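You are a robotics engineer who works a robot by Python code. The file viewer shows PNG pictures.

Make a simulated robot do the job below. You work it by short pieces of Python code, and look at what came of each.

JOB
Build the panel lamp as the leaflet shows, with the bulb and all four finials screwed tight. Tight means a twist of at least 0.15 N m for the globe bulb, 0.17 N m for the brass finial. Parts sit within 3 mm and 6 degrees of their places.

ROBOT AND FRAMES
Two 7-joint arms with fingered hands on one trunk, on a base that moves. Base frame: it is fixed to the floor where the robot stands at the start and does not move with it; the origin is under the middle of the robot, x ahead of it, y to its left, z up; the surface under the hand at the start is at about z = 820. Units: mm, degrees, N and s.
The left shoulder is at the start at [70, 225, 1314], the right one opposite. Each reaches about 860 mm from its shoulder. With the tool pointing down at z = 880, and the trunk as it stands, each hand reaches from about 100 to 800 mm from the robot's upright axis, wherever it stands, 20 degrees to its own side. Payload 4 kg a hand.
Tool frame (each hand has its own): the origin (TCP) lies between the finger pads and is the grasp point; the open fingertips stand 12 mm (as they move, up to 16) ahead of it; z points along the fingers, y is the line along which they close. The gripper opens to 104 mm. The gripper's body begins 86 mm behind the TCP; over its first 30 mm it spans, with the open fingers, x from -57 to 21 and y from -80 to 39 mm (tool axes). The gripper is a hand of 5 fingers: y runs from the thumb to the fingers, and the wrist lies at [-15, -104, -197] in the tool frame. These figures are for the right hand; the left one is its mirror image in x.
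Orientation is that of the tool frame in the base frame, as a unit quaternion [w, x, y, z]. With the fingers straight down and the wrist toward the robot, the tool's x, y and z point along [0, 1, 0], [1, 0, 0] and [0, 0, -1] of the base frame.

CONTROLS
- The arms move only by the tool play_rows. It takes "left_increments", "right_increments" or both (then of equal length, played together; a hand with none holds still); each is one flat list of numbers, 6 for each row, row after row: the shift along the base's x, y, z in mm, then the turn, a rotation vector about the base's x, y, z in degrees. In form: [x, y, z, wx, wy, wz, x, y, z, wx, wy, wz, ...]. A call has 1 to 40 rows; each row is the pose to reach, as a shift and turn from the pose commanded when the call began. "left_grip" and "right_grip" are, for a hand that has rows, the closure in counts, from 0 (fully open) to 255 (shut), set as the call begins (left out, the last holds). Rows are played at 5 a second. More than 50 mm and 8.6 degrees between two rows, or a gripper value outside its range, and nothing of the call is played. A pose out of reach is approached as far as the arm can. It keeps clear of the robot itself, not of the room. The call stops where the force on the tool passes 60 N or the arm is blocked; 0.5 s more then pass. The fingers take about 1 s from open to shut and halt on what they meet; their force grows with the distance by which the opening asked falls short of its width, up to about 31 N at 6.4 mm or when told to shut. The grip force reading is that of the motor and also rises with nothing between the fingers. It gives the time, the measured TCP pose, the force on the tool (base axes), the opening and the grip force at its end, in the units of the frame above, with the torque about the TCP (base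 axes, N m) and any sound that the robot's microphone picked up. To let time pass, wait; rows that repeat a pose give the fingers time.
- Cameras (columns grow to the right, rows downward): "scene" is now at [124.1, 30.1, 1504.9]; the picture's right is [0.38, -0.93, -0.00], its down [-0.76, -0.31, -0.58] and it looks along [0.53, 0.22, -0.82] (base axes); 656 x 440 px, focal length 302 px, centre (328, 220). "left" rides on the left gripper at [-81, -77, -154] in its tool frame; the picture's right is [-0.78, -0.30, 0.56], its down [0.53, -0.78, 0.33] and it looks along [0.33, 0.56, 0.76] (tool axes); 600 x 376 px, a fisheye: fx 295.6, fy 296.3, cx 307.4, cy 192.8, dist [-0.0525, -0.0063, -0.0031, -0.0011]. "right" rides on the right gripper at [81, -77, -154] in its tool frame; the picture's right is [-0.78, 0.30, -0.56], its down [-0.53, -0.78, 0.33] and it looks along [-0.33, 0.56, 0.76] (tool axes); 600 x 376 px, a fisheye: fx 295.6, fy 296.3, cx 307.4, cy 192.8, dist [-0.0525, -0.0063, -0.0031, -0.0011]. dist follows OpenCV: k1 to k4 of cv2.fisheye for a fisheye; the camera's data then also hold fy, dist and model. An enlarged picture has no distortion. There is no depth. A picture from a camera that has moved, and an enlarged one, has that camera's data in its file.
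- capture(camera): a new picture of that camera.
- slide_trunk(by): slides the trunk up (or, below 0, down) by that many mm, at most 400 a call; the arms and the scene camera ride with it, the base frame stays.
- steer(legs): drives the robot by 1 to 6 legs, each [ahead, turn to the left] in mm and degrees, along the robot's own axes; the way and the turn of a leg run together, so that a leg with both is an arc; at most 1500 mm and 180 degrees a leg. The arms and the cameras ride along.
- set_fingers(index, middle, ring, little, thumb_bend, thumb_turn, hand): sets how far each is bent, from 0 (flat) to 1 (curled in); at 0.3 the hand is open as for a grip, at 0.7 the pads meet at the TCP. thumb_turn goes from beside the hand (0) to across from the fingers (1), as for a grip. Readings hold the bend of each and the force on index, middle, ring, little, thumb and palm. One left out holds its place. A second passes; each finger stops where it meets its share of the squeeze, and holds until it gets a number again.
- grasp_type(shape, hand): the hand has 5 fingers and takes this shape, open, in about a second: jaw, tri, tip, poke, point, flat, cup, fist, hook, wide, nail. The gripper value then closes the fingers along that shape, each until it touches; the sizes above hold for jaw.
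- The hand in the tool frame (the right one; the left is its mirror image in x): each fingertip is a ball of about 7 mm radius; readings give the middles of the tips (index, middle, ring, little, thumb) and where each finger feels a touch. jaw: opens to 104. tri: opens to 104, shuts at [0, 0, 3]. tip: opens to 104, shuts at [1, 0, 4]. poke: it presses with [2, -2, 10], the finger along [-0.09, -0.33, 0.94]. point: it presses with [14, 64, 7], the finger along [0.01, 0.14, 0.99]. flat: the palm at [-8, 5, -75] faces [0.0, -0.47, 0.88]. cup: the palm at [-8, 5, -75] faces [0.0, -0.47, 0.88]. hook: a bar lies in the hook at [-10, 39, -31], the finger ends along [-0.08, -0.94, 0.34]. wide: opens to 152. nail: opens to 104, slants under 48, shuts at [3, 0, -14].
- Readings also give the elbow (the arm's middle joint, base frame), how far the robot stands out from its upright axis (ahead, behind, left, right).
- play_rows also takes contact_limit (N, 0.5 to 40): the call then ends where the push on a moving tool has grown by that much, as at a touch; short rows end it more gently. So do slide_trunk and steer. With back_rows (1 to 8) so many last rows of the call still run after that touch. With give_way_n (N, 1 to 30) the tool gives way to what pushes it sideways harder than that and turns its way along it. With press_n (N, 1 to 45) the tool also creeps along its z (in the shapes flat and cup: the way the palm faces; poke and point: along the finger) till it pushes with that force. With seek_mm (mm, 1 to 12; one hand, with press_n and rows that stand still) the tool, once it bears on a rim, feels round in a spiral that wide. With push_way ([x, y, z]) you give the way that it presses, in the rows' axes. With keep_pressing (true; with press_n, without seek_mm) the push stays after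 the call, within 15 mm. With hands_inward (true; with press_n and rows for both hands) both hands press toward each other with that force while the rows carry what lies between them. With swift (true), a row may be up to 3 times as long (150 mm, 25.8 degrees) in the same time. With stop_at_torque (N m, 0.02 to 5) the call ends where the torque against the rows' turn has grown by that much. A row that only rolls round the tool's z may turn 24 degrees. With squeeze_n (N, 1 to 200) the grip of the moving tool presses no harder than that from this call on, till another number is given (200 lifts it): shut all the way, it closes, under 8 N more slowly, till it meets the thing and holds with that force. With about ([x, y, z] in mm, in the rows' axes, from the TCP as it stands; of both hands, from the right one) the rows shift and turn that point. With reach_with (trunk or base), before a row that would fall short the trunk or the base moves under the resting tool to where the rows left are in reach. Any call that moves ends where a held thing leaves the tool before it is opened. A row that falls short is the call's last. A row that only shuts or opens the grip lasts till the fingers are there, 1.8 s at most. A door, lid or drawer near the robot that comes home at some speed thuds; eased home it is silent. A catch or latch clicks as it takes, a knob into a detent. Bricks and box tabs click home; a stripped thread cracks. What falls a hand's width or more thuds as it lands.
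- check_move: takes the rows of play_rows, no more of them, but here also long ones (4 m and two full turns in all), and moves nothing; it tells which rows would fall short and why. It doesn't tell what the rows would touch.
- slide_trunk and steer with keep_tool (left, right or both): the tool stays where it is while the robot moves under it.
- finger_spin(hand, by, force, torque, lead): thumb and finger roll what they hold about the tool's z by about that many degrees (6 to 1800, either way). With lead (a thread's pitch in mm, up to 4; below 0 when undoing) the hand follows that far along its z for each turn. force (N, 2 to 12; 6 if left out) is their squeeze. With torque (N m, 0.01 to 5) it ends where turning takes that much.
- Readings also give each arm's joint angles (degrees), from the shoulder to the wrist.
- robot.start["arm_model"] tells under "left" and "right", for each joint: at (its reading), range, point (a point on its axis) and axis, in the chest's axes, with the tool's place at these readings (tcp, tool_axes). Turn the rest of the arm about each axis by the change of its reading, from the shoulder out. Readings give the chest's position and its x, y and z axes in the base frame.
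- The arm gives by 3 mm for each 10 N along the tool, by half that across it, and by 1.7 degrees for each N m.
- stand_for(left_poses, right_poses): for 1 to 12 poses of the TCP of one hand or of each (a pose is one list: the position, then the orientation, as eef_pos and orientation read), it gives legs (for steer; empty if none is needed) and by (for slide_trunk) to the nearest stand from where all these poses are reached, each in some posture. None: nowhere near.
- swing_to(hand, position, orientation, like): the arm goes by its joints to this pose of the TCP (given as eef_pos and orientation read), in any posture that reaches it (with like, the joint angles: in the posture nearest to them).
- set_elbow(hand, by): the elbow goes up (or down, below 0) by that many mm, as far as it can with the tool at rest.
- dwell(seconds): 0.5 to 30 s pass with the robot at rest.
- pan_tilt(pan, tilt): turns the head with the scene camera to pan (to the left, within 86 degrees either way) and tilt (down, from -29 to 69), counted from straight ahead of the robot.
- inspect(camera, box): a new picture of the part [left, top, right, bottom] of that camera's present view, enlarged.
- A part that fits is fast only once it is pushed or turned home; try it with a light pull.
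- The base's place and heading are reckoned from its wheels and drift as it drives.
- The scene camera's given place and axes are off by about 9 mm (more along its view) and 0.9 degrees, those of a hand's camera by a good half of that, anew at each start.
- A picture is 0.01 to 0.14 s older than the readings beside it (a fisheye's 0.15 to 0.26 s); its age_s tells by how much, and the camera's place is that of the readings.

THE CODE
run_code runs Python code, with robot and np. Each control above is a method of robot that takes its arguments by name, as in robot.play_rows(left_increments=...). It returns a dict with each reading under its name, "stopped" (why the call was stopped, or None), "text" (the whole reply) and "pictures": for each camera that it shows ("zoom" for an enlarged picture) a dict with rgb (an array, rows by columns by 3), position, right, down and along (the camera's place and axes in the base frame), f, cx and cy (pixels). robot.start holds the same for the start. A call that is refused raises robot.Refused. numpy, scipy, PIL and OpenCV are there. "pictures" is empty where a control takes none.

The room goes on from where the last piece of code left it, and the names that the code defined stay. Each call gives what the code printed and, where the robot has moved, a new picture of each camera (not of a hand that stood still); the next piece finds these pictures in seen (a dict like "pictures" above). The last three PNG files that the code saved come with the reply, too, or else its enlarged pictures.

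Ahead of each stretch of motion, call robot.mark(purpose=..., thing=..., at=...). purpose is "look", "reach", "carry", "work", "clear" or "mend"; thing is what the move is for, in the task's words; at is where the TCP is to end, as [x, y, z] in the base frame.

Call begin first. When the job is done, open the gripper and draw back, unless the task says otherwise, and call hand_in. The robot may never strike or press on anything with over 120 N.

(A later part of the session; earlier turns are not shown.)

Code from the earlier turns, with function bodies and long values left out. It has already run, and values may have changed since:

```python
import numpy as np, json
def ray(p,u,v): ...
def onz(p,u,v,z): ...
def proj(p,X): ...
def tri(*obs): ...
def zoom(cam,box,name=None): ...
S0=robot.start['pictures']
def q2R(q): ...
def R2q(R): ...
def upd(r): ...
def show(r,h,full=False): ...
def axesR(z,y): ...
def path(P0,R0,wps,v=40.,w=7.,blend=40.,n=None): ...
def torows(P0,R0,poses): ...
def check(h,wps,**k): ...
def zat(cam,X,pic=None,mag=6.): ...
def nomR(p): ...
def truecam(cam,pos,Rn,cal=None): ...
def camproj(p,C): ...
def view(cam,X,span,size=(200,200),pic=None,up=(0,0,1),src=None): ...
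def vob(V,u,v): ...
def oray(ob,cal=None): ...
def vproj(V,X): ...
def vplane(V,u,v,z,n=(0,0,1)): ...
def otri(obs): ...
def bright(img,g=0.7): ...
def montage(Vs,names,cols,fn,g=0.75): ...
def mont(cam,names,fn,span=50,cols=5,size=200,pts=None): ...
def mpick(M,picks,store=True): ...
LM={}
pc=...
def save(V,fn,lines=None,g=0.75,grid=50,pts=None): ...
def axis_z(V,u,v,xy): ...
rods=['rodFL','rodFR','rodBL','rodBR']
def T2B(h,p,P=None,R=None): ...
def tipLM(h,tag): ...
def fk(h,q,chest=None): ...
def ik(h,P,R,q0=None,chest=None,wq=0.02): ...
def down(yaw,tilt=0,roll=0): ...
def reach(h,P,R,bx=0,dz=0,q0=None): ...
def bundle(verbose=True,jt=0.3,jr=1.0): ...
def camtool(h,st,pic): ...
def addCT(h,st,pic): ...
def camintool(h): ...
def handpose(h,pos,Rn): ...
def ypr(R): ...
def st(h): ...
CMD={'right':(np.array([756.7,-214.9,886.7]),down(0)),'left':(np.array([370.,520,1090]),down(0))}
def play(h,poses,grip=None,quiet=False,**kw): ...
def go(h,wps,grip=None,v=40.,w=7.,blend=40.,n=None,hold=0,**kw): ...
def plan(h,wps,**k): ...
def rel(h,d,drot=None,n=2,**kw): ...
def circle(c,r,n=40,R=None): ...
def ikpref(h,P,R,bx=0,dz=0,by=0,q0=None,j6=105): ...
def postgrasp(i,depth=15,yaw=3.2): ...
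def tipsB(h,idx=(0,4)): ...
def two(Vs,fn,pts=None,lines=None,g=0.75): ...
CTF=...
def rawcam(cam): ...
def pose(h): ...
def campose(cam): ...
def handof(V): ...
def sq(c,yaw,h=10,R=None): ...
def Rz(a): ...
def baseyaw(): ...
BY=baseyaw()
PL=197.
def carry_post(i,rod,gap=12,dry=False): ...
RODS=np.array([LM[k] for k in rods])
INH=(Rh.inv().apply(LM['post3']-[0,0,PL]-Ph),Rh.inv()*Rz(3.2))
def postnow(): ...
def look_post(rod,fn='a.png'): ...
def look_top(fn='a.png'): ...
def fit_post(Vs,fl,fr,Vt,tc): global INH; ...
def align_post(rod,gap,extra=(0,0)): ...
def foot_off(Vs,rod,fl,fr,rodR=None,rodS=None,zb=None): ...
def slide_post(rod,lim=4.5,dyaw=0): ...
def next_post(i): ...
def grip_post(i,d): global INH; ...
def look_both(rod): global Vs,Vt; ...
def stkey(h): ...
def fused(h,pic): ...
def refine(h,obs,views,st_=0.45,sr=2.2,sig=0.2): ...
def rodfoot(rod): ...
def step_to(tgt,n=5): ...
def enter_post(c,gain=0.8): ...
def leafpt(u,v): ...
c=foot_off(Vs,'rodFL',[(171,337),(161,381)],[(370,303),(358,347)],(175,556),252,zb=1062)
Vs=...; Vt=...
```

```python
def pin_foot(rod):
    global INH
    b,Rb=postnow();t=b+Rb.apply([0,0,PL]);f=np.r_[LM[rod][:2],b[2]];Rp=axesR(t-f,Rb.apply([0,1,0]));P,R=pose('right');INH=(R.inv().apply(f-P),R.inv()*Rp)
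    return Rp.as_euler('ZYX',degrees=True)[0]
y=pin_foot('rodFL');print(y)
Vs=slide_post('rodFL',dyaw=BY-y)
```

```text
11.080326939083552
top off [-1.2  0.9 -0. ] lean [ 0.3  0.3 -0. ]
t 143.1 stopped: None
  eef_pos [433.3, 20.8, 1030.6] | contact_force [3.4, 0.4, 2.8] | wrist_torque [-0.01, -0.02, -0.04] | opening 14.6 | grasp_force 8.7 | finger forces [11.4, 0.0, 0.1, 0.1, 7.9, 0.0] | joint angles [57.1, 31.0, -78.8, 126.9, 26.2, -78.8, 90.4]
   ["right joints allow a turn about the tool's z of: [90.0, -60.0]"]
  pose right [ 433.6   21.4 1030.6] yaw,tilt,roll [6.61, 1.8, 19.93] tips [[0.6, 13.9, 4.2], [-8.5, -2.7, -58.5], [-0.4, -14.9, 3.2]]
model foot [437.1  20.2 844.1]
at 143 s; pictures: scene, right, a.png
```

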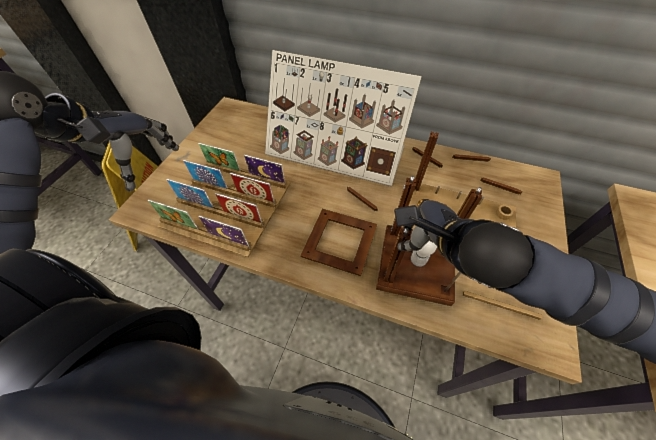

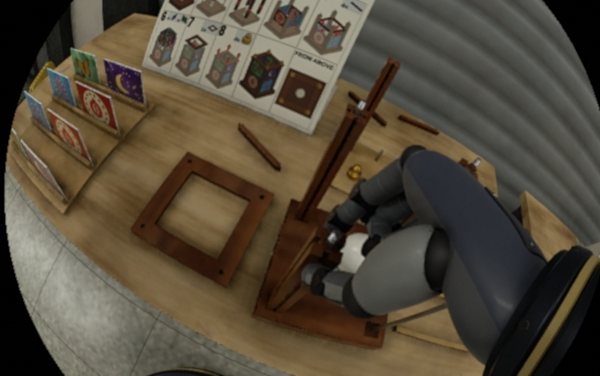

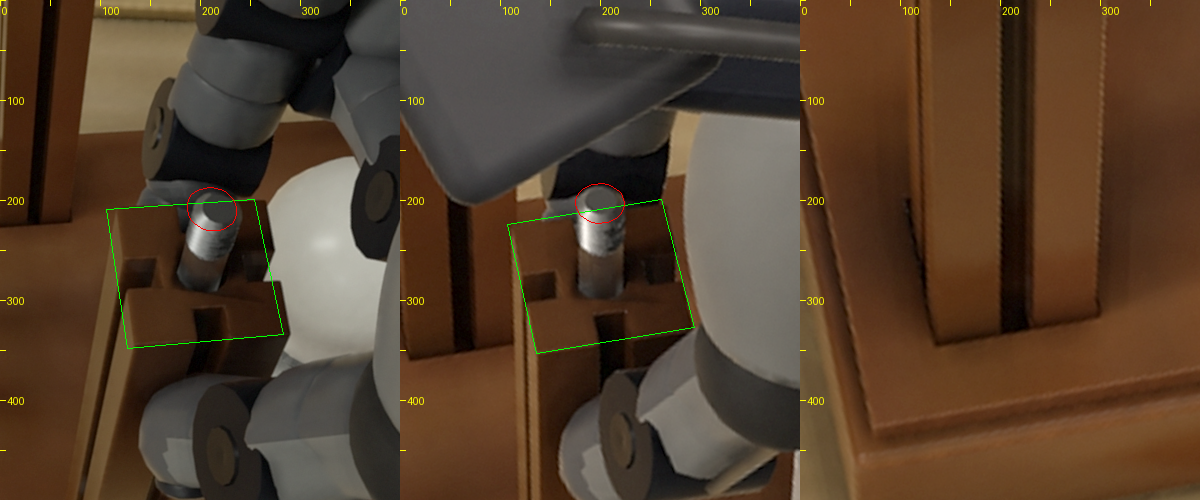

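```python
def next_post(i):
    P,R=CMD['right'];Pg,Rg=postgrasp(i)
    wp=[(P+[0,0,70],R),(np.r_[(P[:2]+Pg[:2])/2,1112],R),(Pg+[-25,0,85],Rg),(Pg+[0,0,42],Rg),(Pg,Rg)]
    rows=path(P,R,wp,v=35,blend=22);ps=[(P,R)]*2+rows
    c=robot.check_move(right_increments=torows(P,R,ps));print(c['text'].split('\n')[0])
    if 'every row is in reach' not in c['text']: print(c['text']);return
    robot.mark(purpose='reach',thing='post',at=Pg.tolist())
    r=play('right',ps,grip=140)
    Vs=[view(c,Pg,90,(500,600)) for c in ('right','scene')]
    two(Vs,'a.png',pts=tipsB('right'),lines=[sq(LM['post%d'%i],3.2)])
    t=tipsB('right');print('pinch centre - post',(t[0]+t[1])/2-LM['post%d'%i])
next_post(0)
```

```text
every row is in reach
t 147.9 stopped: None
  eef_pos [755.5, 29.3, 1012.2] | contact_force [-0.7, -0.2, -1.3] | wrist_torque [0.04, 0.0, 0.02] | opening 46.4 | grasp_force 0.0 | finger forces [0.1, 0.1, 0.0, 0.0, 0.1, 0.1] | joint angles [71.3, -0.3, -65.9, 34.9, 55.8, -46.7, 37.0]
   ["right joints allow a turn about the tool's z of: [30.0, -20.0]"]
  pose right [ 755.9   29.7 1012.2] yaw,tilt,roll [3.18, -0.05, 19.8] tips [[-0.3, 31.2, 3.9], [-9.3, -3.2, -47.0], [0.5, -30.7, 2.2]]
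pinch centre - post [ -0.5  -0.2 -14.1]
at 148 s; pictures: scene, right, a.png
```

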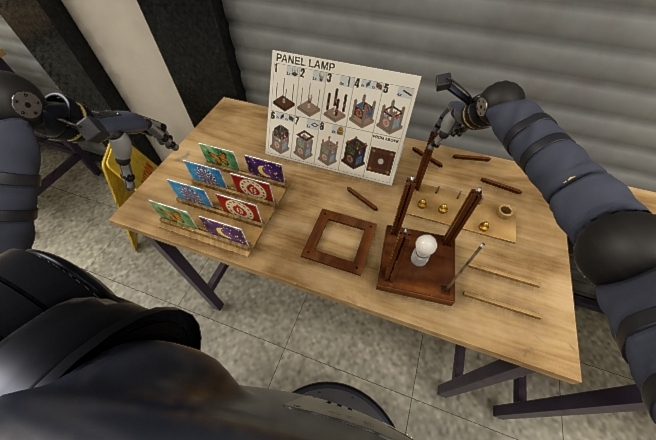

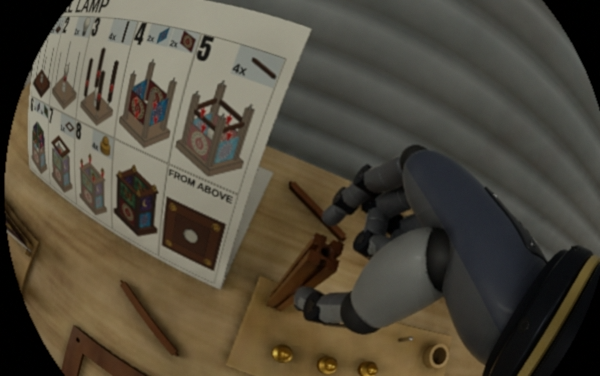

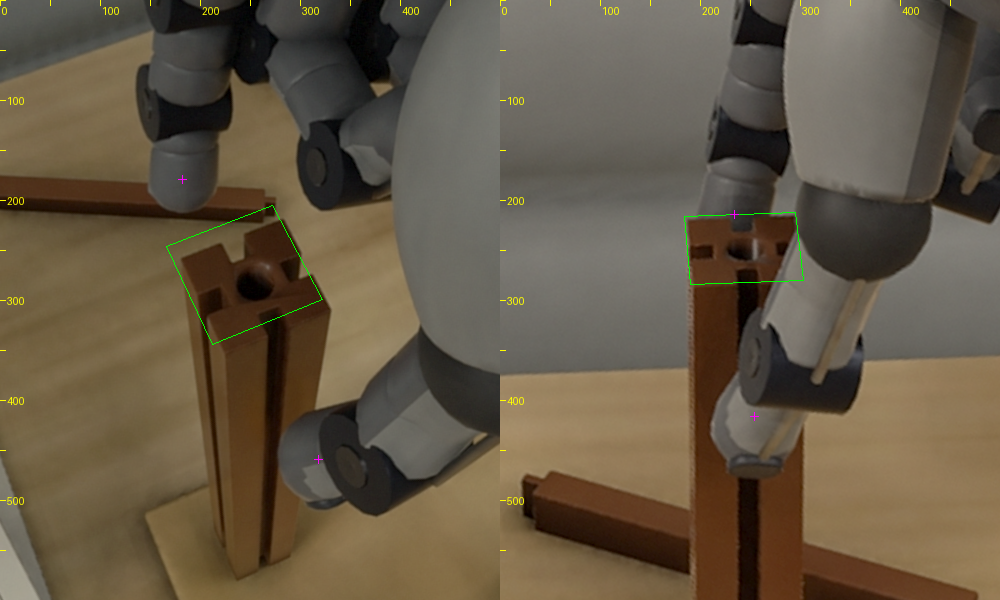

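```python
if grip_post(0,[-0.3,-0.2,-0.7]):
    Pc,Rc=CMD['right']
    import io,contextlib
    buf=io.StringIO()
    with contextlib.redirect_stdout(buf): carry_post(0,'rodFR',gap=20,dry=True)
    print(buf.getvalue())
    if 'every row is in reach' in buf.getvalue() and 'LOW' not in buf.getvalue():
        r=carry_post(0,'rodFR',gap=20);look_both('rodFR')
```

```text
t 150.2 stopped: None
  eef_pos [756.6, 31.6, 1011.2] | contact_force [0.4, -0.1, 0.4] | wrist_torque [0.0, -0.02, 0.0] | opening 15.1 | grasp_force 9.8 | finger forces [8.3, 0.0, 0.1, 0.0, 8.2, 0.0] | joint angles [71.2, -0.2, -66.0, 35.2, 55.6, -46.6, 37.3]
   ["right joints allow a turn about the tool's z of: [30.0, -20.0]"]
  pose right [ 757.1   31.1 1010.9] yaw,tilt,roll [3.16, -0.05, 19.69] tips [[0.5, 11.8, 3.7], [-9.1, -2.8, -53.4], [-0.3, -16.3, 2.4]]
16 rows: every row is in reach
right fingertips at the last pose, as now bent (base frame): [[469.0, -103.0, 1259.0], [459.0, -134.0, 1311.0], [458.0, -153.0, 1314.0], [459.0, -165.0, 1315.0], [440.0, -109.0, 1260.0]]

16 rows: every row is in reach
right fingertips at the last pose, as now bent (base frame): [[469.0, -103.0, 1259.0], [459.0, -134.0, 1311.0], [458.0, -153.0, 1314.0], [459.0, -165.0, 1315.0], [440.0, -109.0, 1260.0]]
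t 153.9 stopped: None
  eef_pos [459.0, -108.4, 1262.3] | contact_force [1.1, 0.2, 0.1] | wrist_torque [-0.05, 0.0, 0.02] | opening 13.9 | grasp_force 9.0 | finger forces [8.9, 0.0, 0.0, 0.0, 8.5, 0.0] | joint angles [80.2, 48.8, -50.9, 126.2, 76.3, -88.3, 69.5]
   ["right joints allow a turn about the tool's z of: [150.0, -220.0]"]
  pose right [ 459.3 -107.9 1262.1] yaw,tilt,roll [9.13, -0.18, 19.52] tips [[0.5, 11.8, 3.7], [-8.2, -3.4, -59.3], [-0.3, -16.3, 2.4]]
model foot [ 458.5 -108.6 1077.7] off [ 0.9 -2.9 19.1]
model top [ 458.8 -108.  1274.7]
at 154 s; pictures: scene, right, a.png, b.png
```

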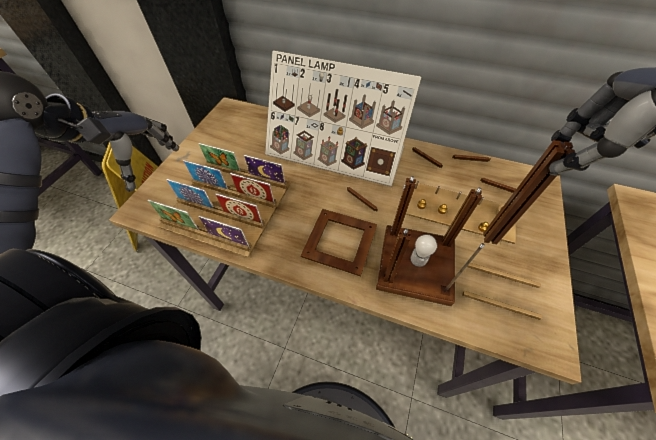

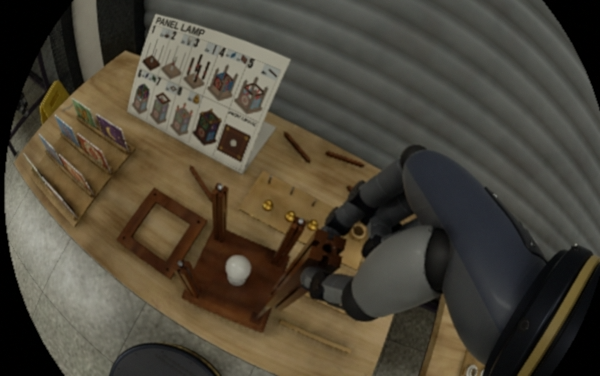

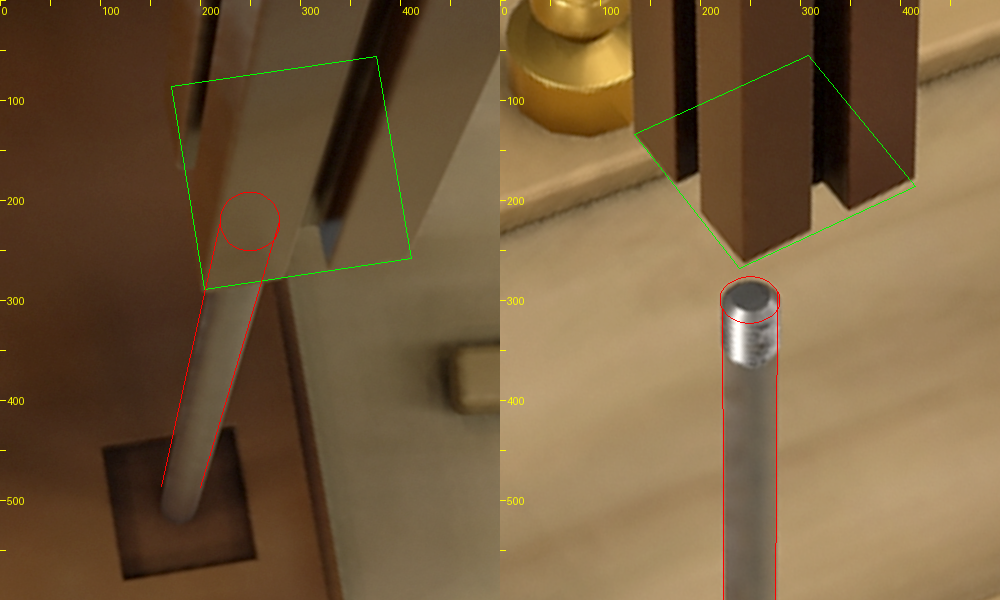

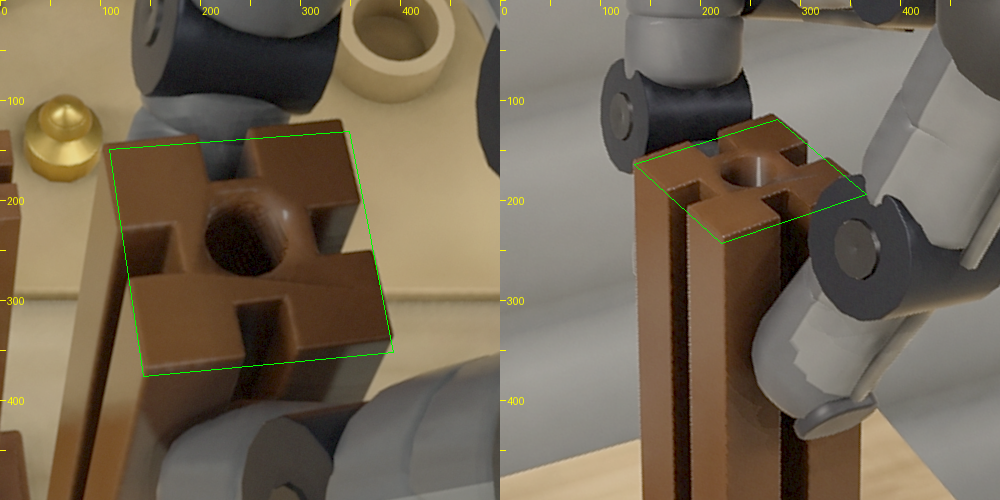

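```python
refine('right',[(Vs[0],180,508,rodfoot('rodFR'))],Vs+Vt)
fit_post(Vs,[(206,289),(244,263)],[(411,255),(415,177)],Vt,[(105,145),(343,120),(394,339),(144,369)])
b,Rb=postnow();P,R=CMD['right'];d=LM['rodFR']+[0,0,5]-b;print(d)
r=step_to((P+d,R));Vs=look_post('rodFR')
```

```text
refine right [ 0.3  0.1  0.   0.6 -3.  -0. ] cost 1.2
foot [ 459.4 -108.4 1077.8] top [ 459.9 -107.7 1274.8] yaws [10.9 10.6 10.1] res [0.4, 0.4] [0.3, 0.3] z tri/model 1077.8740208531817 1077.773301610827
[ -1.8   2.7 -14.2]
t 155.2 stopped: None
  eef_pos [455.8, -105.6, 1247.9] | contact_force [-0.7, -0.1, -0.2] | wrist_torque [-0.03, -0.03, 0.02] | opening 13.9 | grasp_force 9.1 | finger forces [8.8, 0.0, 0.0, 0.0, 8.5, 0.0] | joint angles [78.4, 49.1, -51.7, 127.7, 74.5, -87.2, 70.2]
   ["right joints allow a turn about the tool's z of: [150.0, -220.0]"]
  pose right [ 456.2 -104.7 1247.8] yaw,tilt,roll [9.11, -0.24, 19.56] tips [[0.5, 11.8, 3.7], [-8.2, -3.4, -59.3], [-0.3, -16.3, 2.4]]
model foot [ 455.3 -105.3 1063.5] off [-2.3  0.4  4.9]
at 155 s; pictures: scene, right, a.png
```

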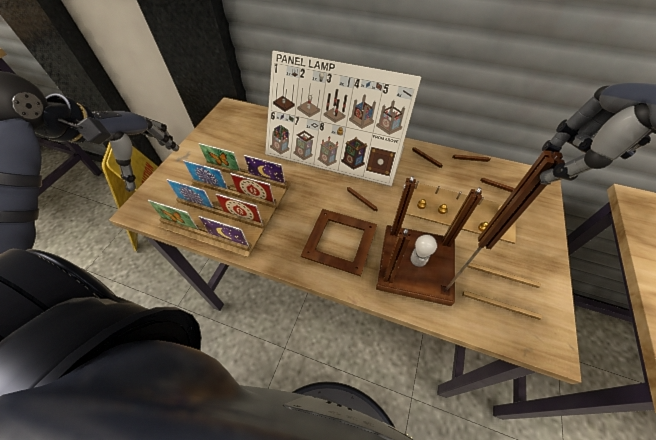

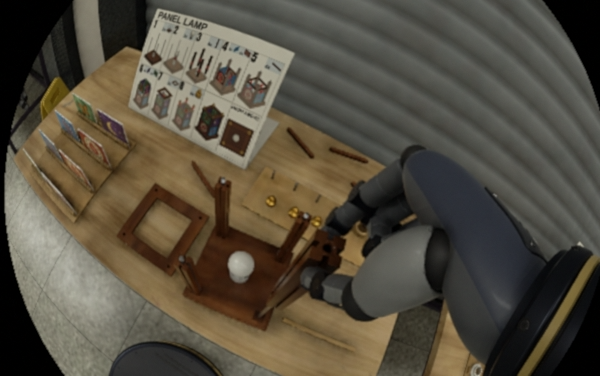

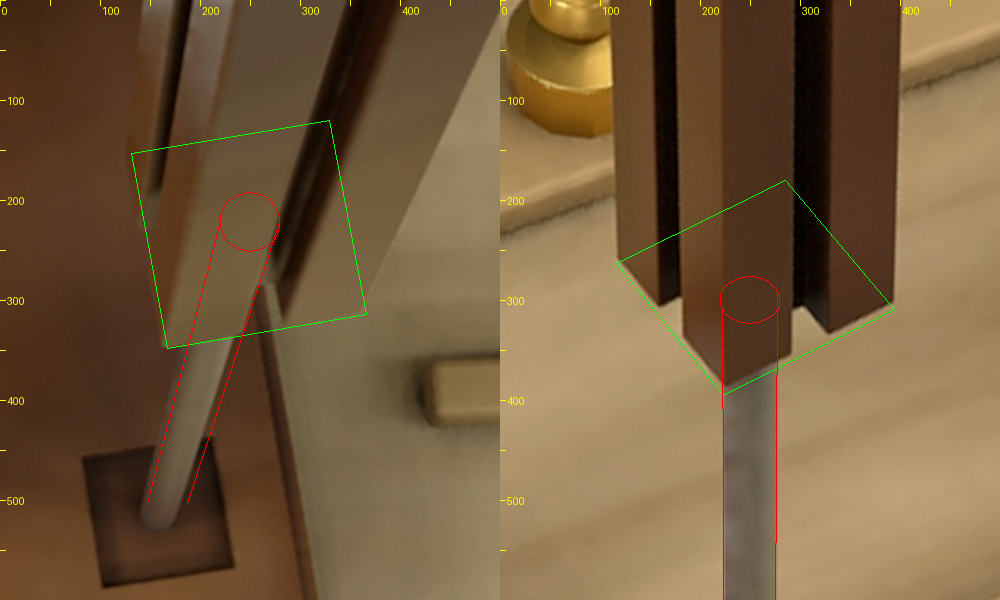

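```python
c=foot_off(Vs,'rodFR',[(166,348),(224,387)],[(365,314),(393,301)],(158,516),250)
P,R=CMD['right'];d=np.array([-c[0],-c[1],0])*0.85
ps=[(P+d*min(1,(k+1)/2)+[0,0,-z],R) for k,z in enumerate([0.7,1.7,3,4.5,6,8,11,14,19])]
r=play('right',ps,contact_limit=3)
if r['stopped'] is None:
    y=pin_foot('rodFR');print(y);Vs=slide_post('rodFR',dyaw=BY-y)
else: Vs=look_post('rodFR')
```

```text
pix corr [-6.2  1.1] [0. 0.] tri [-2.3  0.1  6.2] right [-2.1 -0.2  4.9] scene [-1.2 -0.2  4.9] yaw 10.5 [0.2, 0.2] [0.2, 0.2]
t 157.4 stopped: None
  eef_pos [458.2, -103.7, 1229.9] | contact_force [0.3, 0.0, -0.3] | wrist_torque [0.0, -0.02, -0.01] | opening 13.9 | grasp_force 8.4 | finger forces [8.8, 0.0, 0.1, 0.0, 8.5, 0.0] | joint angles [75.8, 49.7, -52.8, 128.6, 71.8, -85.3, 70.2]
   ["right joints allow a turn about the tool's z of: [150.0, -220.0]"]
  pose right [ 458.2 -103.4 1229.8] yaw,tilt,roll [9.14, -0.18, 19.46] tips [[0.5, 11.8, 3.7], [-8.2, -3.4, -59.3], [-0.3, -16.3, 2.4]]
10.522882718724686
top off [ 1.   2.5 -0. ] lean [ 0.7 -0.3  0. ]
t 166.7 stopped: stopped in row 18 (right hand): the force on the tool changed by as much as was asked; the commanded pose now lies on the row's line, as far along as the tool got
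  eef_pos [456.0, -106.8, 1030.0] | contact_force [3.0, 0.9, 1.0] | wrist_torque [0.01, -0.02, -0.02] | opening 13.8 | grasp_force 9.0 | finger forces [11.3, 0.1, 0.0, 0.0, 7.7, 0.0] | joint angles [49.7, 54.9, -66.2, 128.9, 40.6, -61.9, 72.2]
   ["right joints allow a turn about the tool's z of: [110.0, -220.0]", "stopped in row 18 (right hand): the force on the tool changed by as much as was asked; the commanded pose now lies on the row's line, as far along as the tool got"]
  pose right [ 456.6 -106.1 1030. ] yaw,tilt,roll [8.14, 0.15, 20.53] tips [[0.8, 13.1, 3.8], [-8.2, -3.4, -59.3], [1.7, -16.4, 2.6]]
model foot [ 456.4 -104.8  845.6]
at 167 s; pictures: scene, right, a.png
```

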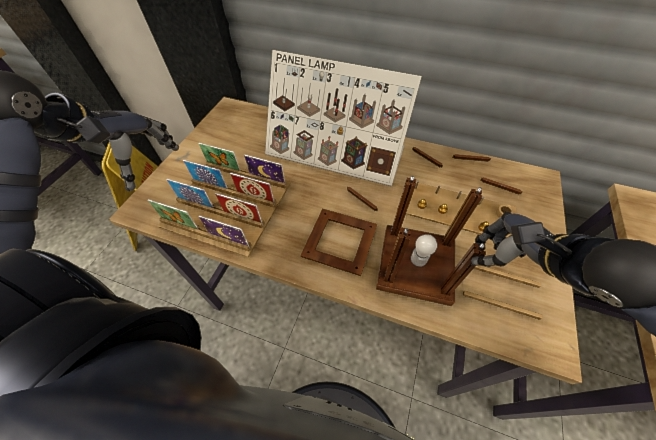

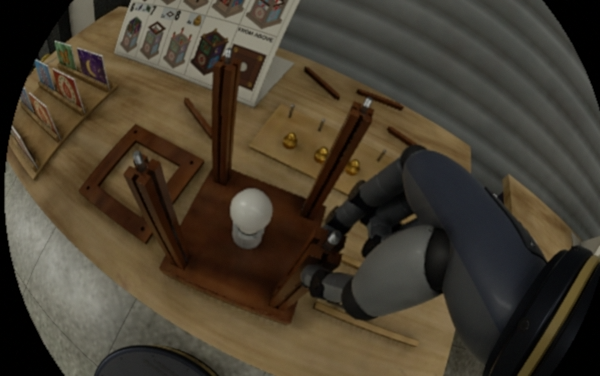

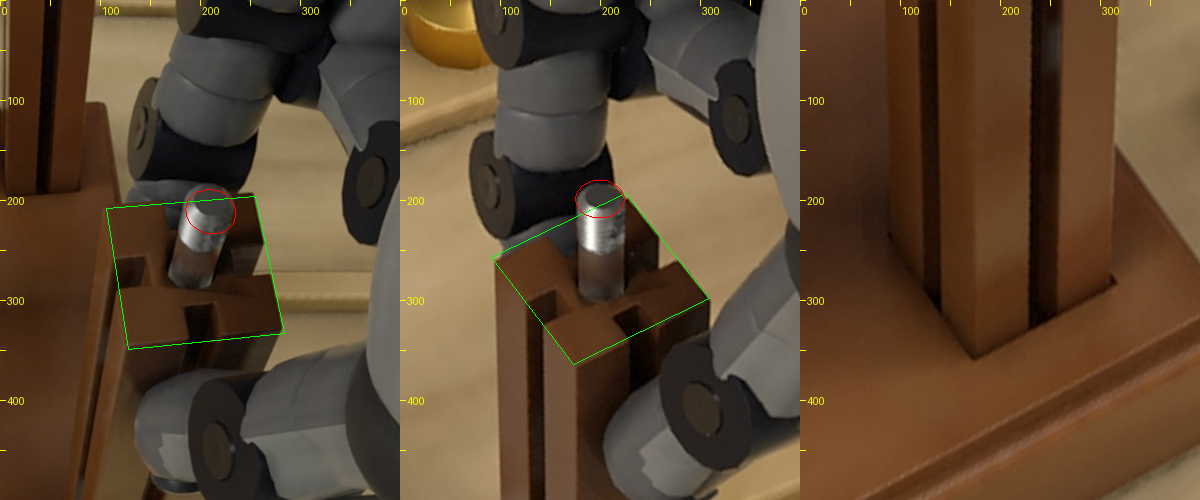

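```python
BC=np.mean([LM[k] for k in rods],0);EX=Rz(BY).apply([1,0,0]);EY=Rz(BY).apply([0,1,0]);print(BC)
SIDE={'F':(BC-65.3*EX,('rodFL','rodFR')),'B':(BC+65.3*EX,('rodBL','rodBR')),'L':(BC+65.3*EY,('rodBL','rodFL')),'R':(BC-65.3*EY,('rodBR','rodFR'))}
for k in pc: print(k,LM[k],end='; ')
print()
for bx,dz in [(0,130),(0,60)]:
  print('bx',bx,'dz',dz)
  for s_,yaws in [('F',(9.45,-170.5)),('B',(9.45,-170.5,189.5)),('L',(-80.5,99.5)),('R',(-80.5,99.5))]:
    for yaw in yaws:
      for z in (1150,935):
        R=down(yaw);P=np.r_[SIDE[s_][0][:2],z]-R.apply([14,0,0])
        q0=[35,25,-35,100,20,-85,np.clip(50+yaw,-160,160)]
        print('   ',s_,yaw,z,*ikpref('left',P,R,bx,dz,q0=q0,j6=110))
  for k in ('p0','g0','r1','b1','r2','b2','p3','g3'):
    c=(LM[k+'L']+LM[k+'R'])/2;print('   ',k,c,*ikpref('left',c-[0,14,10],down(3.4),bx,dz,q0=[0,35,20,110,40,-70,0]))
```

```text
[ 511.2  -30.6 1058.6]
g0L [371.6 643.8 916.4]; g0R [378.9 527.7 916.4]; p0L [380.4 493.7 916.4]; p0R [387.3 377.5 916.4]; b1L [446.8 647.6 916.2]; b1R [453.8 531.9 916.2]; r1L [455.4 498.1 916.2]; r1R [461.9 381.6 916.1]; b2L [521.7 652.  916.2]; b2R [528.2 535.6 916.2]; r2L [530.5 502.4 916.2]; r2R [537.4 386.2 916.2]; g3L [596.5 656.  916.4]; g3R [603.1 540.  916.4]; p3L [605.1 506.6 916.4]; p3R [611.8 390.4 916.4]; 
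bx 0 dz 130
    F 9.45 1150 [  59.7    7.   -80.2  108.8   24.4 -110.4   93.5] 0.0 [ 356.5  245.6 1280.7]
    F 9.45 935 [ 21.6   1.8 -64.7  84.1 -15.3 -81.6  75.2] 0.0 [ 199.6  217.6 1140.1]
    F -170.5 1150 [  65.     3.6  -67.6   69.1   95.5 -110.2 -103. ] 0.0 [ 372.6  227.5 1311.4]
    F -170.5 935 [  42.2  -15.5  -32.5   33.3   35.6 -105.1 -138.7] 0.0 [ 294.   126.6 1221.9]
    B 9.45 1150 [ 43.9  -3.1 -47.3  87.7  -0.7 -99.1  54.7] 0.0 [ 307.4  192.3 1216.5]
    B 9.45 935 [ 33.7  -3.7 -54.9  60.8  -8.4 -67.1  66.2] 0.0 [ 261.7  187.7 1177.5]
    B -170.5 1150 [  80.9  -16.7  -85.8    7.6  103.2 -110.2 -143.6] 10.2 [ 376.7  111.4 1396.7]
    B -170.5 935 [  62.   -15.   -82.9    7.3   90.7  -83.9 -150.9] 49.0 [ 347.9  120.6 1299. ]
    B 189.5 1150 [  93.8  -22.   146.    33.9 -122.  -101.7  171. ] 83.3 [ 380.4  111.7 1448.1]
    B 189.5 935 [  74.   -22.   146.    31.  -121.   -73.3  171. ] 81.1 [ 363.4  111.7 1342.7]
    L -80.5 1150 [ 32.3   9.  -24.2 101.9  52.1 -98.8 -37.3] 0.0 [ 260.   268.7 1177.2]
    L -80.5 935 [ 21.1   9.6 -30.3  77.   49.6 -70.2 -59.2] 0.0 [ 203.8  270.3 1145.2]
    L 99.5 1150 [  88.9   -0.1 -106.7   71.2   88.2 -110.4  170. ] 0.0 [ 399.6  205.6 1432. ]
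    L 99.5 935 [  43.   -14.3  -53.5   37.2    4.7 -106.4  142.2] 0.0 [ 294.1  128.1 1221.4]
    R -80.5 1150 [ 39.   -6.9 -32.   85.8  41.  -92.1 -34.6] 0.0 [ 288.2  175.  1200.9]
    R -80.5 935 [ 29.7  -6.8 -35.1  58.5  41.2 -63.1 -55.2] 0.0 [ 245.7  174.4 1168.7]
    R 99.5 1150 [  80.6  -22.   -94.2   39.5   72.3 -114.   159.1] 14.5 [ 364.1   83.  1394. ]
    R 99.5 935 [ 56.  -22.  -89.9  28.   46.7 -90.7 155.9] 45.9 [ 317.3   82.9 1277.1]
    p0 [383.9 435.6 916.4] [-20.1  20.9  18.2  98.3  33.7 -48.5 -13.9] 0.0 [ -17.5  348.8 1150.2]
    g0 [375.3 585.8 916.4] [-11.8  29.1  32.4  75.3  55.1 -52.1 -42. ] 0.0 [  28.3  394.8 1163.5]
    r1 [458.6 439.9 916.2] [ -6.7  23.5  12.4  87.5  31.4 -49.6 -11.8] 0.0 [  54.3  360.4 1142.9]
    b1 [450.3 589.8 916.2] [  2.2  32.1  24.2  63.   51.7 -50.3 -40.6] 0.0 [  98.6  407.4 1169.8]
    r2 [533.9 444.3 916.2] [  8.1  23.4   7.8  72.7  30.1 -48.9 -13.8] 0.0 [ 132.   358.6 1148.1]
    b2 [524.9 593.8 916.2] [ 20.4  32.5  18.4  43.8  48.3 -47.3 -45.5] 0.0 [ 183.6  407.6 1193. ]
    p3 [608.5 448.5 916.4] [ 24.7  21.6   5.   52.   29.2 -44.8 -19.5] 0.0 [ 216.   348.2 1174.4]
    g3 [599.8 598.  916.4] [ 46.9  32.1  25.    7.4  38.7 -34.5 -62.6] 11.9 [ 283.2  407.3 1269.3]
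bx 0 dz 60
    F 9.45 1150 [  77.2    7.1  -83.7  111.3   43.3 -110.3  102.6] 0.0 [ 392.   246.1 1303.1]
    F 9.45 935 [ 24.7   2.3 -63.4  95.1 -12.2 -92.8  71. ] 0.0 [ 215.9  220.3 1077.6]
    F -170.5 1150 [  74.5    5.1  -70.7   71.8  106.9 -110.3  -97.9] 0.0 [ 390.   235.6 1292.5]
    F -170.5 935 [  46.6   -5.5  -52.3   52.    62.8 -110.1 -122.6] 0.0 [ 315.8  177.5 1158.3]
    B 9.45 1150 [  49.9   -5.6  -43.7   90.1    1.1 -107.5   51.5] 0.0 [ 329.5  179.  1174.7]
    B 9.45 935 [ 35.5  -1.7 -53.   73.3  -5.4 -78.6  61.9] 0.0 [ 270.9  199.5 1112.9]
    B -170.5 1150 [  90.7  -17.9 -136.7    8.   157.7 -114.  -143.5] 6.2 [ 379.8  110.5 1363.4]
    B -170.5 935 [  68.   -15.7  -83.6    7.3   94.1  -93.5 -148.6] 32.1 [ 360.2  116.6 1259.2]
    B 189.5 1150 [ 100.4  -22.   146.    34.3 -122.4 -109.   171. ] 88.0 [ 377.9  111.7 1413.9]
    B 189.5 935 [  80.4  -22.   146.    32.2 -121.3  -83.5  171. ] 77.7 [ 372.9  111.7 1306.1]
    L -80.5 1150 [  39.3    5.9  -21.   104.3   54.2 -108.1  -31.5] 0.0 [ 292.6  252.  1131.4]
    L -80.5 935 [ 23.   11.2 -29.3  88.2  49.5 -79.2 -50.8] 0.0 [ 213.   279.8 1081.2]
    L 99.5 1150 [ 100.5   -0.2 -110.2   73.8   99.5 -110.4  169.1] 0.0 [ 395.5  205.2 1427.4]
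    L 99.5 935 [  61.9   -3.7  -90.5   54.5   53.8 -110.3  160.5] 0.0 [ 359.   183.7 1219.3]
    R -80.5 1150 [  45.2   -9.6  -28.9   88.2   42.1 -100.4  -30.1] 0.0 [ 311.8  160.5 1158.2]
    R -80.5 935 [ 30.9  -4.9 -35.6  71.3  40.3 -73.  -46.5] 0.0 [ 252.1  185.  1101.2]
    R 99.5 1150 [  93.6  -22.  -103.8   41.9   91.4 -114.   159.8] 13.1 [ 368.2   83.5 1388.4]
    R 99.5 935 [  62.8  -22.   -90.    32.7   52.6 -100.6  156.8] 31.5 [ 335.4   82.9 1237.8]
    p0 [383.9 435.6 916.4] [-21.   21.7  23.2 110.4  33.8 -60.4 -10.4] 0.0 [ -21.9  354.3 1084. ]
    g0 [375.3 585.8 916.4] [-14.1  30.   37.7  87.7  52.2 -62.3 -34.3] 0.0 [  16.9  400.5 1098.9]
    r1 [458.6 439.9 916.2] [ -7.5  25.5  15.8  99.4  31.3 -61.1  -7.5] 0.0 [  50.1  372.  1078.6]
    b1 [450.3 589.8 916.2] [ -1.   34.1  28.   76.5  48.7 -60.2 -31.7] 0.0 [  82.9  417.8 1105.8]
    r2 [533.9 444.3 916.2] [  7.1  25.9   9.8  85.3  29.4 -60.4  -8.6] 0.0 [ 126.   372.3 1083.5]
    b2 [524.9 593.8 916.2] [ 15.5  35.1  19.5  60.7  45.1 -57.6 -33.6] 0.0 [ 159.3  420.2 1122.7]
    p3 [608.5 448.5 916.4] [ 22.6  24.    5.8  67.1  27.2 -57.1 -12.7] 0.0 [ 203.6  361.1 1104.1]
    g3 [599.8 598.  916.4] [ 37.5  33.9  13.5  34.2  41.  -51.1 -42.1] 0.0 [ 250.3  412.9 1170.5]
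at 167 s; pictures: none, as the robot has not moved
```

```python
def predict(h,P,R,pts):
    p,Rc=CTF[h];M=(R*Rc).as_matrix();o=np.array(P)+R.apply(p)
    return o,camproj(S0[h],(np.array(pts)-o)@M).round(0)
for P,yaw,tilt in [([520,-300,1130],60,0),([560,-300,1110],75,0),([580,-300,1110],90,0),([600,-290,1110],90,15),([600,-290,1110],100,15)]:
    R=down(yaw,tilt);o,uv=predict('right',P,R,RODS-[0,0,15]);print(P,yaw,tilt,o,uv.tolist(),*ikpref('right',np.array(P),R,0,130,q0=[30,25,-30,100,50,-80,-20]))
```

```text
[520, -300, 1130] 60 0 [ 411.2 -326.4 1283.7] [[189.0, 9.0], [191.0, 77.0], [270.0, 23.0], [290.0, 87.0]] [ 23.5  34.4  -1.8  95.3  66.1 -92.9 -47.1] 0.0 [ 196.7 -411.1 1202. ]
[560, -300, 1110] 75 0 [ 461.8 -353.7 1263.7] [[227.0, -1.0], [210.0, 55.0], [305.0, 29.0], [310.0, 89.0]] [ 35.   31.5  -8.8  76.2  68.4 -96.1 -66.8] 0.0 [ 248.4 -394.9 1223.7]
[580, -300, 1110] 90 0 [ 499.  -377.3 1263.7] [[272.0, 10.0], [243.0, 54.0], [341.0, 54.0], [333.0, 107.0]] [  45.1   28.5  -13.4   61.1   68.4 -102.6  -84.1] 0.0 [ 290.5 -378.2 1251.4]
[600, -290, 1110] 90 15 [ 519.  -404.4 1238.5] [[228.0, 47.0], [202.0, 84.0], [295.0, 88.0], [290.0, 134.0]] [  50.8   25.5   -8.7   42.5   74.7 -102.7  -94.9] 0.0 [ 314.2 -364.4 1270.4]
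[600, -290, 1110] 100 15 [ 540.1 -416.8 1238.5] [[261.0, 62.0], [231.0, 92.0], [322.0, 108.0], [312.0, 150.0]] [  61.2   24.9  -22.9   25.8   80.7 -105.1 -108.2] 0.0 [ 343.7 -357.1 1314.3]
at 167 s; pictures: none, as the robot has not moved
```

```python
robot.mark(purpose='clear',thing='post',at=[590,-270,1105])
r=play('right',[CMD['right']]*2,grip=140)
r=upd(robot.slide_trunk(by=128));show(r,'right');print(r['chest position'],r['trunk travel left (down, up)'])
for h in CMD: CMD[h]=pose(h);print(CMD[h][0])
r=upd(robot.grasp_type(shape='tri',hand='left'));show(r,'left');print(r['left_fingertips'])
def play2(pl,pr_,gl=None,gr=None,dry=False,**kw):
    n=max(len(pl),len(pr_));pl=pl+pl[-1:]*(n-len(pl));pr_=pr_+pr_[-1:]*(n-len(pr_))
    a=dict(left_increments=torows(*CMD['left'],pl),right_increments=torows(*CMD['right'],pr_))
    c=robot.check_move(**a)['text'];ok='every row is in reach' in c;print(c if not ok else 'in reach')
    if dry or not ok: return None
    if gl is not None:a['left_grip']=gl
    if gr is not None:a['right_grip']=gr
    r=upd(robot.play_rows(**a,**kw))
    for h,ps in (('left',pl),('right',pr_)):
        CMD[h]=pose(h) if r['stopped'] else (np.array(ps[-1][0],float),ps[-1][1]);show(r,h);st(h)
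    return r
GOFF=16;GDEP=14
def panelgrasp(k):
    a,b=LM[k+'L'],LM[k+'R'];d=a-b;yaw=np.degrees(np.arctan2(-d[0],d[1]));R=down(yaw)
    return (a+b)/2+R.apply([-GOFF,0,GDEP-3.5]),R
Pg,Rg=panelgrasp('r2');print(Pg,ypr(Rg))
robot.mark(purpose='reach',thing='red panel',at=Pg.tolist())
pl=path(*CMD['left'],[(Pg+[-10,5,110],Rg),(Pg+[0,0,55],Rg)],v=38)
pr_=path(*CMD['right'],[([590,-270,1105],down(90,15))],v=30,w=7.5)
r=play2(pl,pr_,gl=175)
```

```text
t 168.3 stopped: None
  eef_pos [455.8, -106.9, 1029.4] | contact_force [-0.3, -0.3, -0.3] | wrist_torque [-0.02, 0.02, -0.01] | opening 46.9 | grasp_force 0.1 | finger forces [0.0, 0.0, 0.1, 0.0, 0.0, 0.1] | joint angles [49.7, 54.9, -66.3, 128.9, 40.6, -61.9, 72.2]
   ["right joints allow a turn about the tool's z of: [110.0, -220.0]"]
  pose right [ 456.2 -106.2 1029.5] yaw,tilt,roll [8.22, 0.13, 20.51] tips [[-0.3, 29.9, 4.4], [-8.1, -3.8, -48.0], [0.1, -29.9, 2.8]]
t 170.5 stopped: None
  eef_pos [455.6, -106.3, 1157.2] | contact_force [-0.3, -0.1, -0.4] | wrist_torque [0.02, 0.01, 0.04] | opening 46.9 | grasp_force 0.0 | finger forces [0.1, 0.0, 0.1, 0.0, 0.0, 0.0] | joint angles [49.8, 55.0, -66.3, 129.0, 40.7, -62.0, 72.2]
[0.7, -0.2, 1440.9] [-937.0, 3.0]
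[ 455.6 -106.5 1157.5]
[ 368.5  520.  1218. ]
t 171.4 stopped: None
  eef_pos [368.6, 519.6, 1218.4] | contact_force [-0.3, 0.1, -0.5] | wrist_torque [-0.01, 0.02, -0.02] | opening 102.0 | grasp_force 0.1 | finger forces [0.0, 0.0, 0.1, 0.1, 0.1, 0.1] | joint angles [-16.2, 46.6, 50.5, 117.6, 63.5, -92.2, -7.7]
[[-8.5, 57.9, 3.4], [8.9, 59.6, 4.2], [25.6, -6.2, -50.9], [35.8, -8.9, -54.6], [-0.1, -59.5, 2.0]]
[534.9 428.3 905.7] [3.43, -0.0, 0.0]
in reach
t 174.5 stopped: None
  eef_pos [535.1, 427.8, 960.6] | contact_force [0.5, 0.1, 0.4] | wrist_torque [-0.01, 0.02, 0.0] | opening 30.8 | grasp_force 0.0 | finger forces [0.1, 0.1, 0.0, 0.1, 0.0, 0.0] | joint angles [6.6, 30.6, 3.2, 83.6, 31.7, -55.8, -3.4]
   ["left joints allow a turn about the tool's z of: [90.0, -150.0]", "right joints allow a turn about the tool's z of: [60.0, -30.0]"]
  pose left [535.1 427.8 960.9] yaw,tilt,roll [3.16, -0.04, 0.27] tips [[-9.1, 23.3, 3.4], [9.7, 22.9, 4.4], [-0.3, -24.8, 3.7]]
t 174.5 stopped: None
  eef_pos [589.9, -270.6, 1105.0] | contact_force [0.0, 0.3, -0.5] | wrist_torque [0.01, -0.03, -0.01] | opening 46.9 | grasp_force 0.1 | finger forces [0.0, 0.0, 0.1, 0.1, 0.0, 0.1] | joint angles [59.7, 41.6, -60.7, 50.7, 120.5, -81.2, -93.5]
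   ["left joints allow a turn about the tool's z of: [90.0, -150.0]", "right joints allow a turn about the tool's z of: [60.0, -30.0]"]
  pose right [ 589.8 -271.  1105.1] yaw,tilt,roll [90.03, 15.2, -0.21] tips [[-0.3, 29.9, 4.4], [-8.1, -3.8, -48.0], [0.1, -29.9, 2.8]]
at 174 s; pictures: scene, right, left
```

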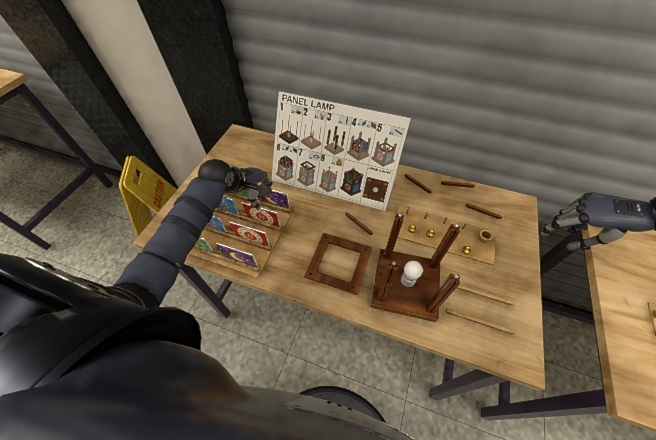

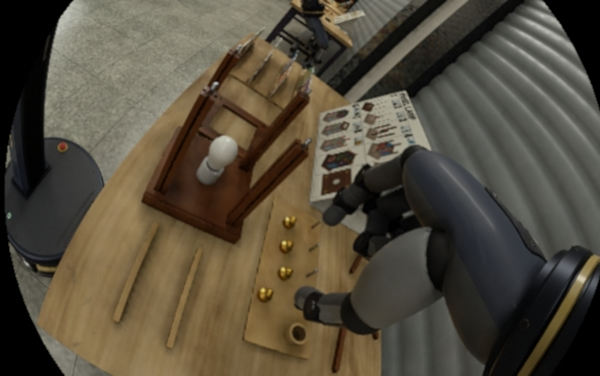

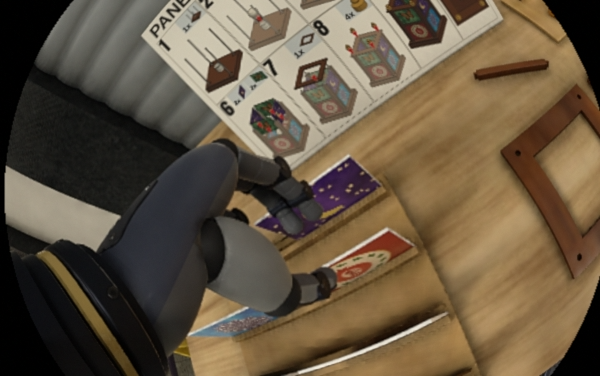

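```python
t=tipsB('left',(0,1,4));LM['T2lix'],LM['T2lmi'],LM['T2lth']=t
M13=mont('left',['r2R','r1R','p3R','b2L','b2R','fhBL','fhFL','ra0L','ra0R','T2lix','T2lmi','T2lth'],'a.png',span=36,cols=4,size=220)
M14=mont('scene',['rodFL','rodFR','rodBL','rodBR','fhBL','fhFL','fhBR','fhFR','r2R','r1R','p3R','p0R','ra2L','ra2R','ra1L','ra1R','ra3L','ra3R','ra0L','ra0R'],'b.png',span=36)
M15=mont('right',['rodFL','rodFR','rodBL','rodBR','fin0','fin1','fin2','fin3','ra3R','ra0L','p0R','p3R'],'c.png',span=36,cols=4,size=220)
```

```text
at 174 s; pictures: a.png, b.png, c.png
```

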